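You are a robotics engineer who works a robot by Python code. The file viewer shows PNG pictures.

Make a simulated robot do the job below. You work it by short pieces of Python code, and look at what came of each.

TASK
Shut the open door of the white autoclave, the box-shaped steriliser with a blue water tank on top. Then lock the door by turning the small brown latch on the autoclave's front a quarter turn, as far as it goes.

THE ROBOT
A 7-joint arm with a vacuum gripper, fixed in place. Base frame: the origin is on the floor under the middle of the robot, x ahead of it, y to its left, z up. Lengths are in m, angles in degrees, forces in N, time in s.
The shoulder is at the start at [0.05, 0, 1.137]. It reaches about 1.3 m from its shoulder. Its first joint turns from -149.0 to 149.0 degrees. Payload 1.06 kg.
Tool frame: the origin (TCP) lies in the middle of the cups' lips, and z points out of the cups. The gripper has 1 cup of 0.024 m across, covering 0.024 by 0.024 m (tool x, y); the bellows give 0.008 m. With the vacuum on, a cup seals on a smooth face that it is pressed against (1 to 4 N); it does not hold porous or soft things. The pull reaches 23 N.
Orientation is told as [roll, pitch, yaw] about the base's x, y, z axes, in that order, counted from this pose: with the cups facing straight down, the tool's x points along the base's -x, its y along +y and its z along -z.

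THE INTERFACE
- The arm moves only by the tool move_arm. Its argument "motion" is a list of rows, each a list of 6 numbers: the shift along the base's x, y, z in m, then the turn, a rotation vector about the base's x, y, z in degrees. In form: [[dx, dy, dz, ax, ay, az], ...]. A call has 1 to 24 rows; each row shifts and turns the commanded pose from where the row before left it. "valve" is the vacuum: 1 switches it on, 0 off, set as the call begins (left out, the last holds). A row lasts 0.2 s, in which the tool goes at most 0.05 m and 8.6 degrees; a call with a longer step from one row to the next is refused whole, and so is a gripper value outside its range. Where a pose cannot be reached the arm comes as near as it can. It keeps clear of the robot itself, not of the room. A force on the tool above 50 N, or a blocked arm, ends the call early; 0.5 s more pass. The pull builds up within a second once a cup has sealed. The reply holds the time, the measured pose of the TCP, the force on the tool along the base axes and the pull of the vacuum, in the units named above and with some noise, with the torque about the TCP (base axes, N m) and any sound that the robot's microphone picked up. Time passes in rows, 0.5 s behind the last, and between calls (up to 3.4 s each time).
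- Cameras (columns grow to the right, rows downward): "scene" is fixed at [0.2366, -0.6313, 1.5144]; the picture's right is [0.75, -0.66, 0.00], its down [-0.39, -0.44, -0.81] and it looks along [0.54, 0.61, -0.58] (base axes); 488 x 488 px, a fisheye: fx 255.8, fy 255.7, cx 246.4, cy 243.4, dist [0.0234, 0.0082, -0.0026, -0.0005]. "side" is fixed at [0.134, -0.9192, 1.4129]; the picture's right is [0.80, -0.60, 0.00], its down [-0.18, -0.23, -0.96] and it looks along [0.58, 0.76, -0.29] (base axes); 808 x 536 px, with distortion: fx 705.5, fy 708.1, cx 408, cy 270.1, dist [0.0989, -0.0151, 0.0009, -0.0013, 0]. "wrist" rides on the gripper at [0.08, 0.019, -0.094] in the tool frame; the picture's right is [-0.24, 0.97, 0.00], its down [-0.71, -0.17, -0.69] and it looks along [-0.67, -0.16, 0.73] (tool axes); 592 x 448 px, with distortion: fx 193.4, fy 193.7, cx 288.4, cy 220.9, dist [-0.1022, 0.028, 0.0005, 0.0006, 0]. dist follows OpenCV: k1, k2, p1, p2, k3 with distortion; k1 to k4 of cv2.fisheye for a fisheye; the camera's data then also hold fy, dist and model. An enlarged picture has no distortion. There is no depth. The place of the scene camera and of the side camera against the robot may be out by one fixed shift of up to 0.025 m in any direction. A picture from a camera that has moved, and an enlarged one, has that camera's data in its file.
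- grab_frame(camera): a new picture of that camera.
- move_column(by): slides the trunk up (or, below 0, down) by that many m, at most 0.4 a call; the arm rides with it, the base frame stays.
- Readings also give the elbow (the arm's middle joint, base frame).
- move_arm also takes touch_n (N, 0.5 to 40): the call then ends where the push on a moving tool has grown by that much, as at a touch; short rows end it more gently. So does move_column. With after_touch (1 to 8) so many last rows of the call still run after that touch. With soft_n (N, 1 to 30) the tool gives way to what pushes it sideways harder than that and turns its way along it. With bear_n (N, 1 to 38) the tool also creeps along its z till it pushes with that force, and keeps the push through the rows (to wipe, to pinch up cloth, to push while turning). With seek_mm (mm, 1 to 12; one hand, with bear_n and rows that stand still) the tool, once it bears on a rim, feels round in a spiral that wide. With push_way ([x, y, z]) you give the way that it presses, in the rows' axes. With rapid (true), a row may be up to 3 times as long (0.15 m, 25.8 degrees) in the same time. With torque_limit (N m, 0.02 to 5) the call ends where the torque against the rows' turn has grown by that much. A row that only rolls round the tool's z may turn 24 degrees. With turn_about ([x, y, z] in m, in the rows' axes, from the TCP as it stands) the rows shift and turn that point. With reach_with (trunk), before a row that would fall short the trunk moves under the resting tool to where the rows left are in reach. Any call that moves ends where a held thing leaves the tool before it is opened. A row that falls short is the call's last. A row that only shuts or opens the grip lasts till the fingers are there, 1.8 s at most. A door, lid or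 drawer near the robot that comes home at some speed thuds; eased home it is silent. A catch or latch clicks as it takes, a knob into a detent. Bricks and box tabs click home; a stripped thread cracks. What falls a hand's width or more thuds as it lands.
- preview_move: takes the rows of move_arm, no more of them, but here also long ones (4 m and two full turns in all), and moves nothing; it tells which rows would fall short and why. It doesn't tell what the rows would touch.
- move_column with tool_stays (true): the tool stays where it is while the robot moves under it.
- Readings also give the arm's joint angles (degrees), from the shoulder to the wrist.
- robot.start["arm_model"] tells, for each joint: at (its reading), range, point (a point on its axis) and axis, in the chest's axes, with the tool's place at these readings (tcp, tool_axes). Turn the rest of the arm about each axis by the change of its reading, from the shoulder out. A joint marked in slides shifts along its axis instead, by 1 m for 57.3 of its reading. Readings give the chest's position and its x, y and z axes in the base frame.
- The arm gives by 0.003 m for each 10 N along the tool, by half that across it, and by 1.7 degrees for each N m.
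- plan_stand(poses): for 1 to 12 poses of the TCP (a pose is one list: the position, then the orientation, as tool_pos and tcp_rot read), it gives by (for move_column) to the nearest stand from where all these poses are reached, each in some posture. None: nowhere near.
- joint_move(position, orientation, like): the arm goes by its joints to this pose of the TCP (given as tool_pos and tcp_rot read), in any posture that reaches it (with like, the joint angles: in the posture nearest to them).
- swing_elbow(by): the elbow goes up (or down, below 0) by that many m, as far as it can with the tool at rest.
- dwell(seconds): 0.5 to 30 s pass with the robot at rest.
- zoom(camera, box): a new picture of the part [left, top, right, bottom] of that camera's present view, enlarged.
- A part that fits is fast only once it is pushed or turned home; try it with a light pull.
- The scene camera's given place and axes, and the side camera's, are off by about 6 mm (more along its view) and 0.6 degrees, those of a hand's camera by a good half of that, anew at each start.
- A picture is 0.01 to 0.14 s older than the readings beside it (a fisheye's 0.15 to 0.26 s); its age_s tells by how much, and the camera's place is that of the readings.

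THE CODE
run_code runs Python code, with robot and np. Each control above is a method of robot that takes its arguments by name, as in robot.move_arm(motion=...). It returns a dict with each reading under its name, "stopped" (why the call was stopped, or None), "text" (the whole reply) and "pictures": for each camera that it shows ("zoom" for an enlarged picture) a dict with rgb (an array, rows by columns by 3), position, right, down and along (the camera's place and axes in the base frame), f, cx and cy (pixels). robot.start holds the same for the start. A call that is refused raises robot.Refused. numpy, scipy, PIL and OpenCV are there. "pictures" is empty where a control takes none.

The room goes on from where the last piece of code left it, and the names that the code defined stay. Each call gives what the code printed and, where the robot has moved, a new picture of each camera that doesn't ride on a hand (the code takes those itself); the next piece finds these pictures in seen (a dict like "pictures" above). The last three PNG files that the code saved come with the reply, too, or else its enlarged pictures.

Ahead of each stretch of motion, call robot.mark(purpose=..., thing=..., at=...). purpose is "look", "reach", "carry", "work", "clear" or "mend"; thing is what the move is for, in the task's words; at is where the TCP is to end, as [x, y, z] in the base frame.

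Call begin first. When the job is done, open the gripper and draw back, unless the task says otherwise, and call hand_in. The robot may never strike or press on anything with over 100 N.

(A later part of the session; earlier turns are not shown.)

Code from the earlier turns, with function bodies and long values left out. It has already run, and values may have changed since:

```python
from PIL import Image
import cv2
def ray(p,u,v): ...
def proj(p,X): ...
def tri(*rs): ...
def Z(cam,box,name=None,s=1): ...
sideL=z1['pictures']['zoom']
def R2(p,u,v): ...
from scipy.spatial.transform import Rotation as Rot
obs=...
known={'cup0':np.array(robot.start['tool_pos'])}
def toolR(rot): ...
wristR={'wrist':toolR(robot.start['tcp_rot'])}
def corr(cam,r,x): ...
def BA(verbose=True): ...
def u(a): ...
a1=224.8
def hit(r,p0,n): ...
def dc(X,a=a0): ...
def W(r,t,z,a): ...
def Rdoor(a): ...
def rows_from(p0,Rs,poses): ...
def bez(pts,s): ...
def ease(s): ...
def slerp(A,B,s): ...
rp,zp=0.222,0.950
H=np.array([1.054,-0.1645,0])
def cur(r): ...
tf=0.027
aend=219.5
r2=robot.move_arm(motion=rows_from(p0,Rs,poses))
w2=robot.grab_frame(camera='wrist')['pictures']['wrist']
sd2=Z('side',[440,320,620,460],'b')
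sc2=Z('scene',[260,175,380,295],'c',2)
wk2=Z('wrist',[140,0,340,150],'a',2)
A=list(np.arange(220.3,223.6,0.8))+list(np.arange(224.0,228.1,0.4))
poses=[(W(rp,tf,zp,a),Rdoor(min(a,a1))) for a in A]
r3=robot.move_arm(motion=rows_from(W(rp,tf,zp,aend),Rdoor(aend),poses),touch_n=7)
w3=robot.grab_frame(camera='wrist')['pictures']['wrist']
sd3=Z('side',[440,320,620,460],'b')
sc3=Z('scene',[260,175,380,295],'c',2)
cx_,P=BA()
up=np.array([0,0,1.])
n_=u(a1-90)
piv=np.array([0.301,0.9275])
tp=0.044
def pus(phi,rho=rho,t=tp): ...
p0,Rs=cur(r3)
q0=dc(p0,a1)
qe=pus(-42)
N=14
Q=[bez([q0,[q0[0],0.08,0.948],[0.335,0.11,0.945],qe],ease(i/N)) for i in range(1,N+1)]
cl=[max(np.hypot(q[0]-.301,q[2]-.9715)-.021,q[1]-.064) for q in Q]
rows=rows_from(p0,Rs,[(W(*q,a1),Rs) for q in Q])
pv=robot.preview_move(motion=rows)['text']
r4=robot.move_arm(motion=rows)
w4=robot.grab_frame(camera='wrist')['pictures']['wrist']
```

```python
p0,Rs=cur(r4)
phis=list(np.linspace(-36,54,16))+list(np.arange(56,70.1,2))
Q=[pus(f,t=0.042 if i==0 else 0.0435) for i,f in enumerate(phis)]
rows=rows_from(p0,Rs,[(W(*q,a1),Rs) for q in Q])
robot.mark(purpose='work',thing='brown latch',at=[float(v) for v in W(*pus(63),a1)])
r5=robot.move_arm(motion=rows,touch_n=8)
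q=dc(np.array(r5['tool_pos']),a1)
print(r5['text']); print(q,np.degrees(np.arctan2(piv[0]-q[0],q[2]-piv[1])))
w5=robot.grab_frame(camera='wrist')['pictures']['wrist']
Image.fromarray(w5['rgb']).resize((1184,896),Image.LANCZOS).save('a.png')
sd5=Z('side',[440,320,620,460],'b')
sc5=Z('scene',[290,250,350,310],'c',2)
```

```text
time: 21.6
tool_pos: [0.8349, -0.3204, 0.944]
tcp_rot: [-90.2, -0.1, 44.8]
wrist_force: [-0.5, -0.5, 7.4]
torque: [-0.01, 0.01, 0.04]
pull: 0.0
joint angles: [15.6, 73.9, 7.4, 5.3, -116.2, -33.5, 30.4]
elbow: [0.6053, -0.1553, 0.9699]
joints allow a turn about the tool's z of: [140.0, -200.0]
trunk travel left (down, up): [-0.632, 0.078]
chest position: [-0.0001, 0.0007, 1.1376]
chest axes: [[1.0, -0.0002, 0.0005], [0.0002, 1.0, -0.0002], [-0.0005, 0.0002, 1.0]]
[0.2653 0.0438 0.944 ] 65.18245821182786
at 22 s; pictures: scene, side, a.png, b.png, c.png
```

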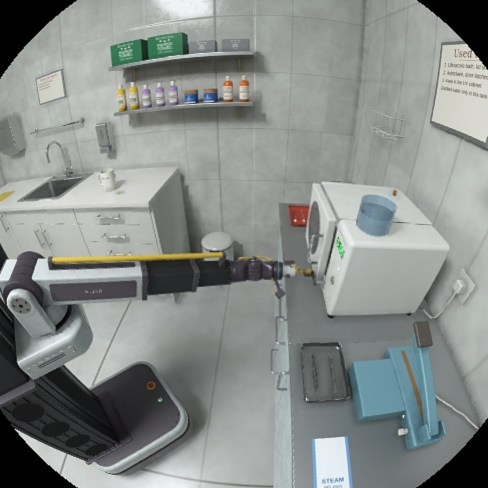

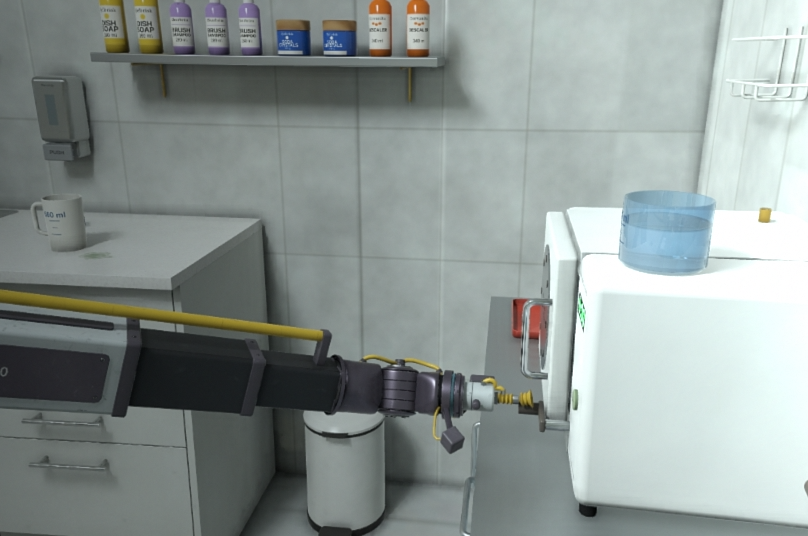

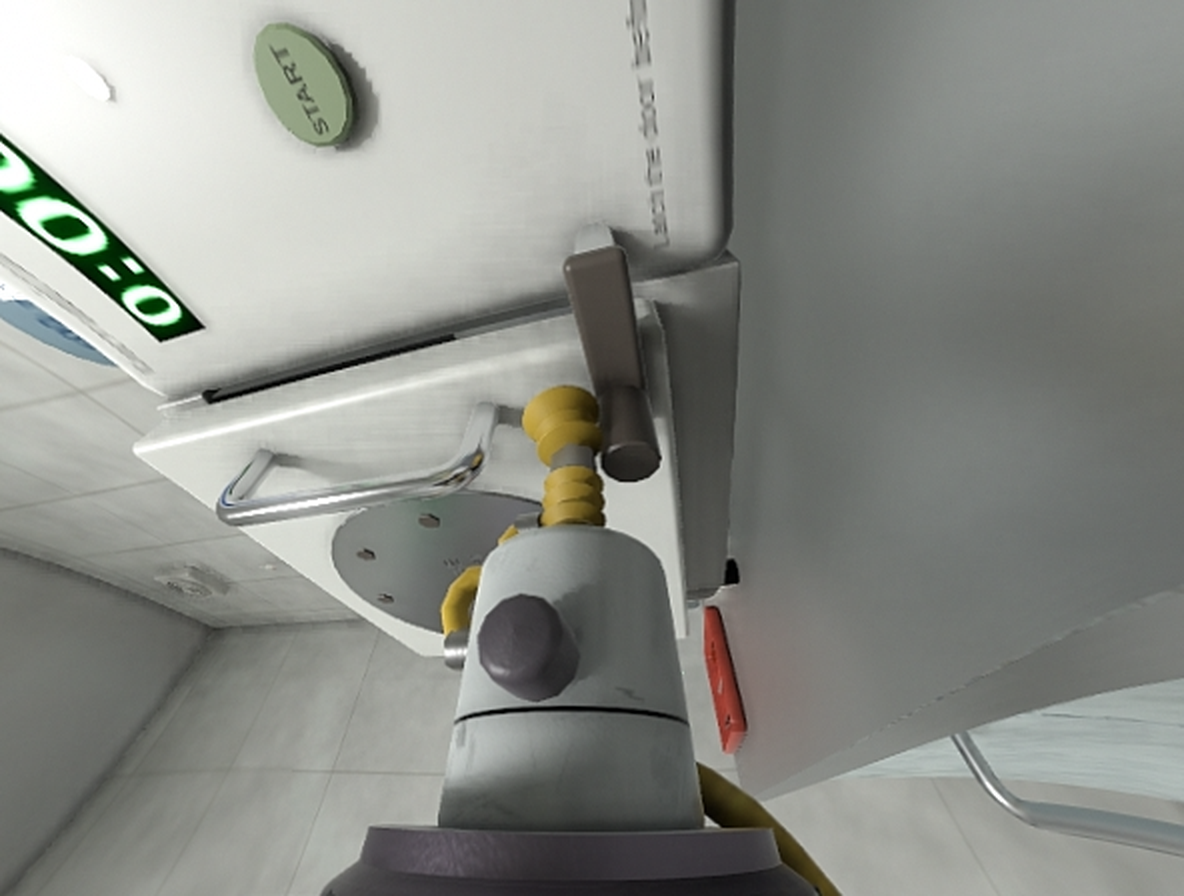

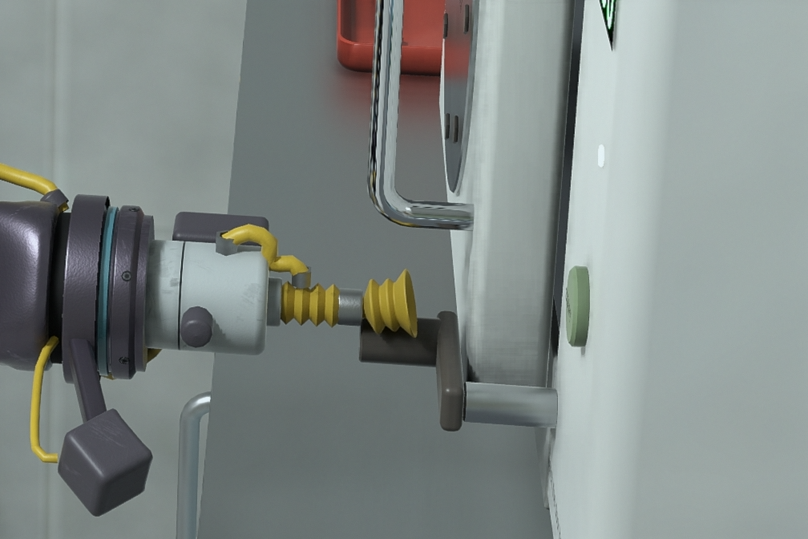

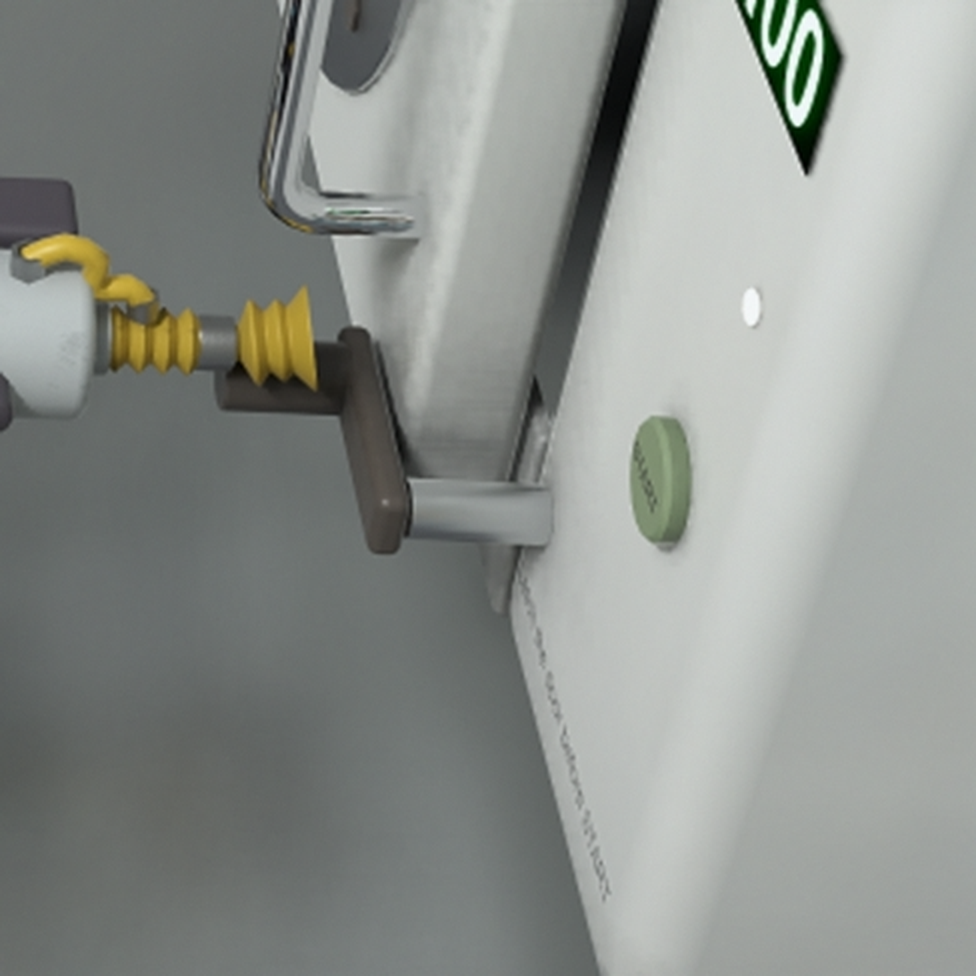

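```python
wristR['w5']=toolR(r5['tcp_rot'])
X,e=tri(corr('side',ray(sd5,360,339),cx_),corr('scene',R2(sc5,224,376),cx_),corr('w5',R2(w5,632,462),cx_))
k=dc(X,a1);print(k,e,np.degrees(np.arctan2(piv[0]-k[0],k[2]-piv[1])))
# wrist picture rectified onto the plane of the latch's arm
def rect(p,Rw,t,name):
    pc=dict(p); Rc=Rot.from_rotvec(Rw@cx_[18:21]); pc['position']=p['position']+Rw@cx_[15:18]
    for a in ('right','down','along'): pc[a]=Rc.apply(p[a])
    rr,zz=np.meshgrid(np.linspace(.22,.34,840),np.linspace(.98,.89,630))
    Xs=H+rr.reshape(-1,1)*u(a1)+t*n_+zz.reshape(-1,1)*up
    uv=proj(pc,Xs).reshape(630,840,2).astype(np.float32)
    Image.fromarray(cv2.remap(p['rgb'],uv[...,0],uv[...,1],cv2.INTER_CUBIC)).save(name+'.png')
wz=Z('wrist',[200,90,420,255])
rect(wz,wristR['w5'],0.035,'a')
```

```text
[0.2565 0.0638 0.9265] [0.0003, 0.0004, 0.0001] 91.24008159453304
at 22 s; pictures: a.png
```

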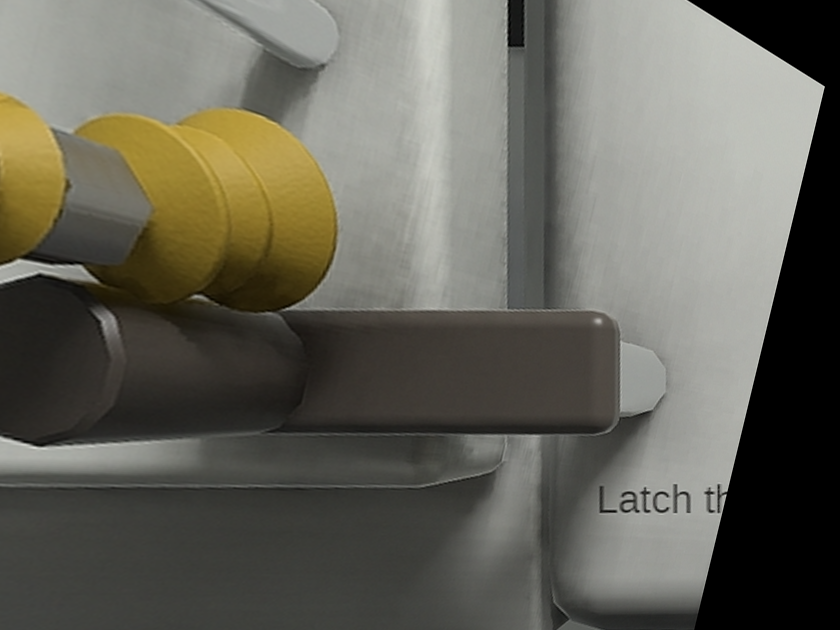

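```python
qc=pus(70,t=0.0435)
Q=[[.264,.0435,.9465],[.2655,.045,.951],[.267,.052,.953],[.268,.065,.9535],[.268,.085,.954],[.268,.110,.958],[.268,.137,.965],[.268,.160,.973],[.268,.177,.980],[.268,.187,.984],[.268,.190,.985]]
rows=rows_from(W(*qc,a1),Rs,[(W(*q,a1),Rs) for q in Q])
pv=robot.preview_move(motion=rows)['text'];print(pv); assert 'every row' in pv
robot.mark(purpose='clear',thing='brown latch',at=[float(v) for v in W(*Q[-1],a1)])
r6=robot.move_arm(motion=rows,valve=0)
print(r6['text'])
w6=robot.grab_frame(camera='wrist')['pictures']['wrist']
c=proj(w6,W(.28,.035,.935,a1))[0]
wz=Z('wrist',[int(c[0]-90),max(0,int(c[1]-80)),int(c[0]+90),int(c[1]+70)])
rect(wz,toolR(r6['tcp_rot']),0.035,'a')
sd6=Z('side',[440,320,620,460],'b')
sc6=Z('scene',[260,175,380,295],'c',2)
```

```text
every row is in reach
time: 24.1
tool_pos: [0.7288, -0.2196, 0.9843]
tcp_rot: [-90.1, 0.1, 44.8]
wrist_force: [0.4, -0.2, 0.7]
torque: [-0.01, 0.0, 0.03]
pull: 0.0
joint angles: [8.6, 74.5, 3.6, 1.5, -109.8, -39.5, 24.9]
elbow: [0.4979, -0.0682, 1.0101]
joints allow a turn about the tool's z of: [140.0, -190.0]
trunk travel left (down, up): [-0.632, 0.078]
chest position: [0.0004, 0.0005, 1.1375]
chest axes: [[1.0, 0.0, 0.0], [0.0, 1.0, 0.0], [0.0, 0.0, 1.0]]
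at 24 s; pictures: scene, side, a.png, b.png, c.png
```

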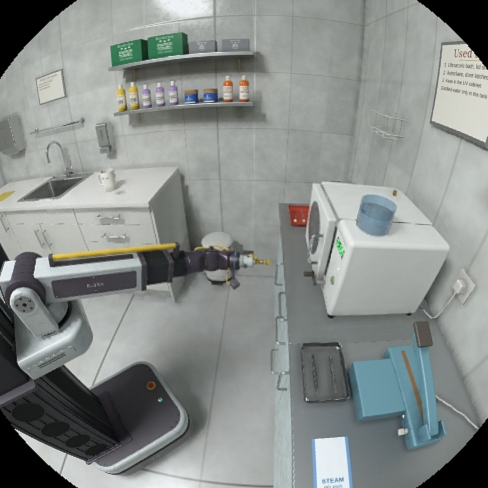

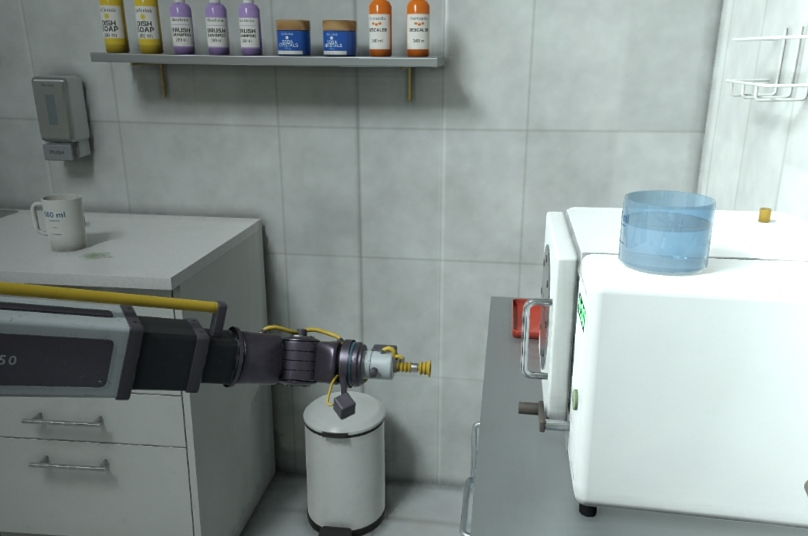

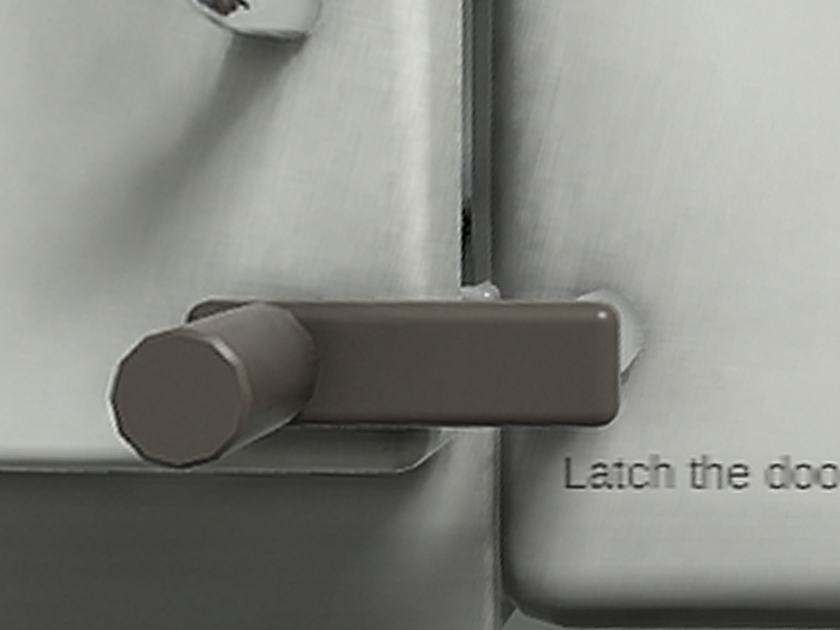

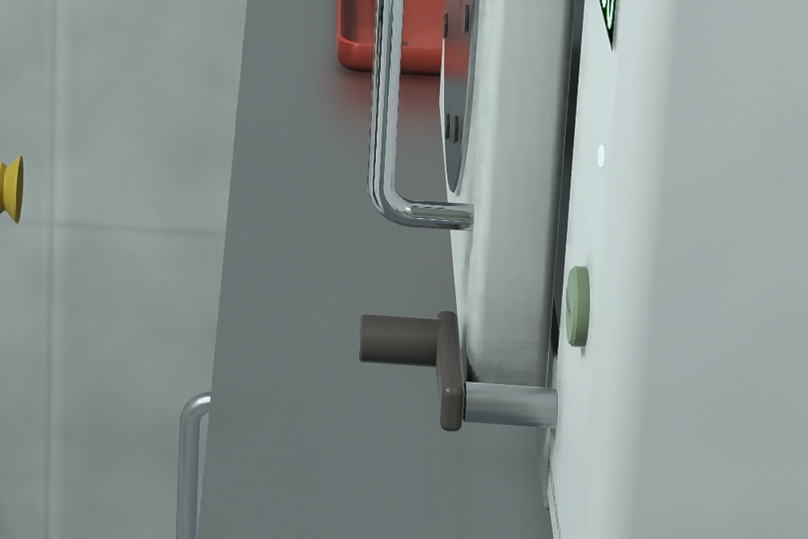

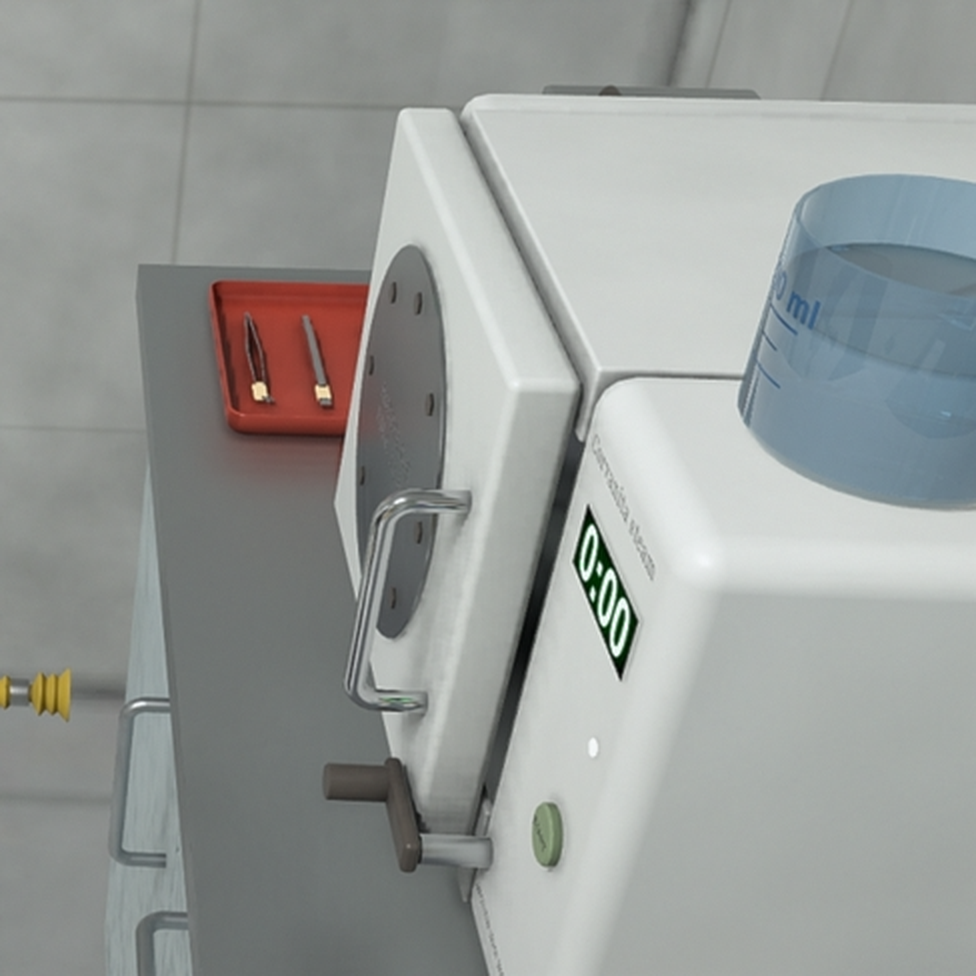

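Request:
hand_in()

```text
Handed in.
```

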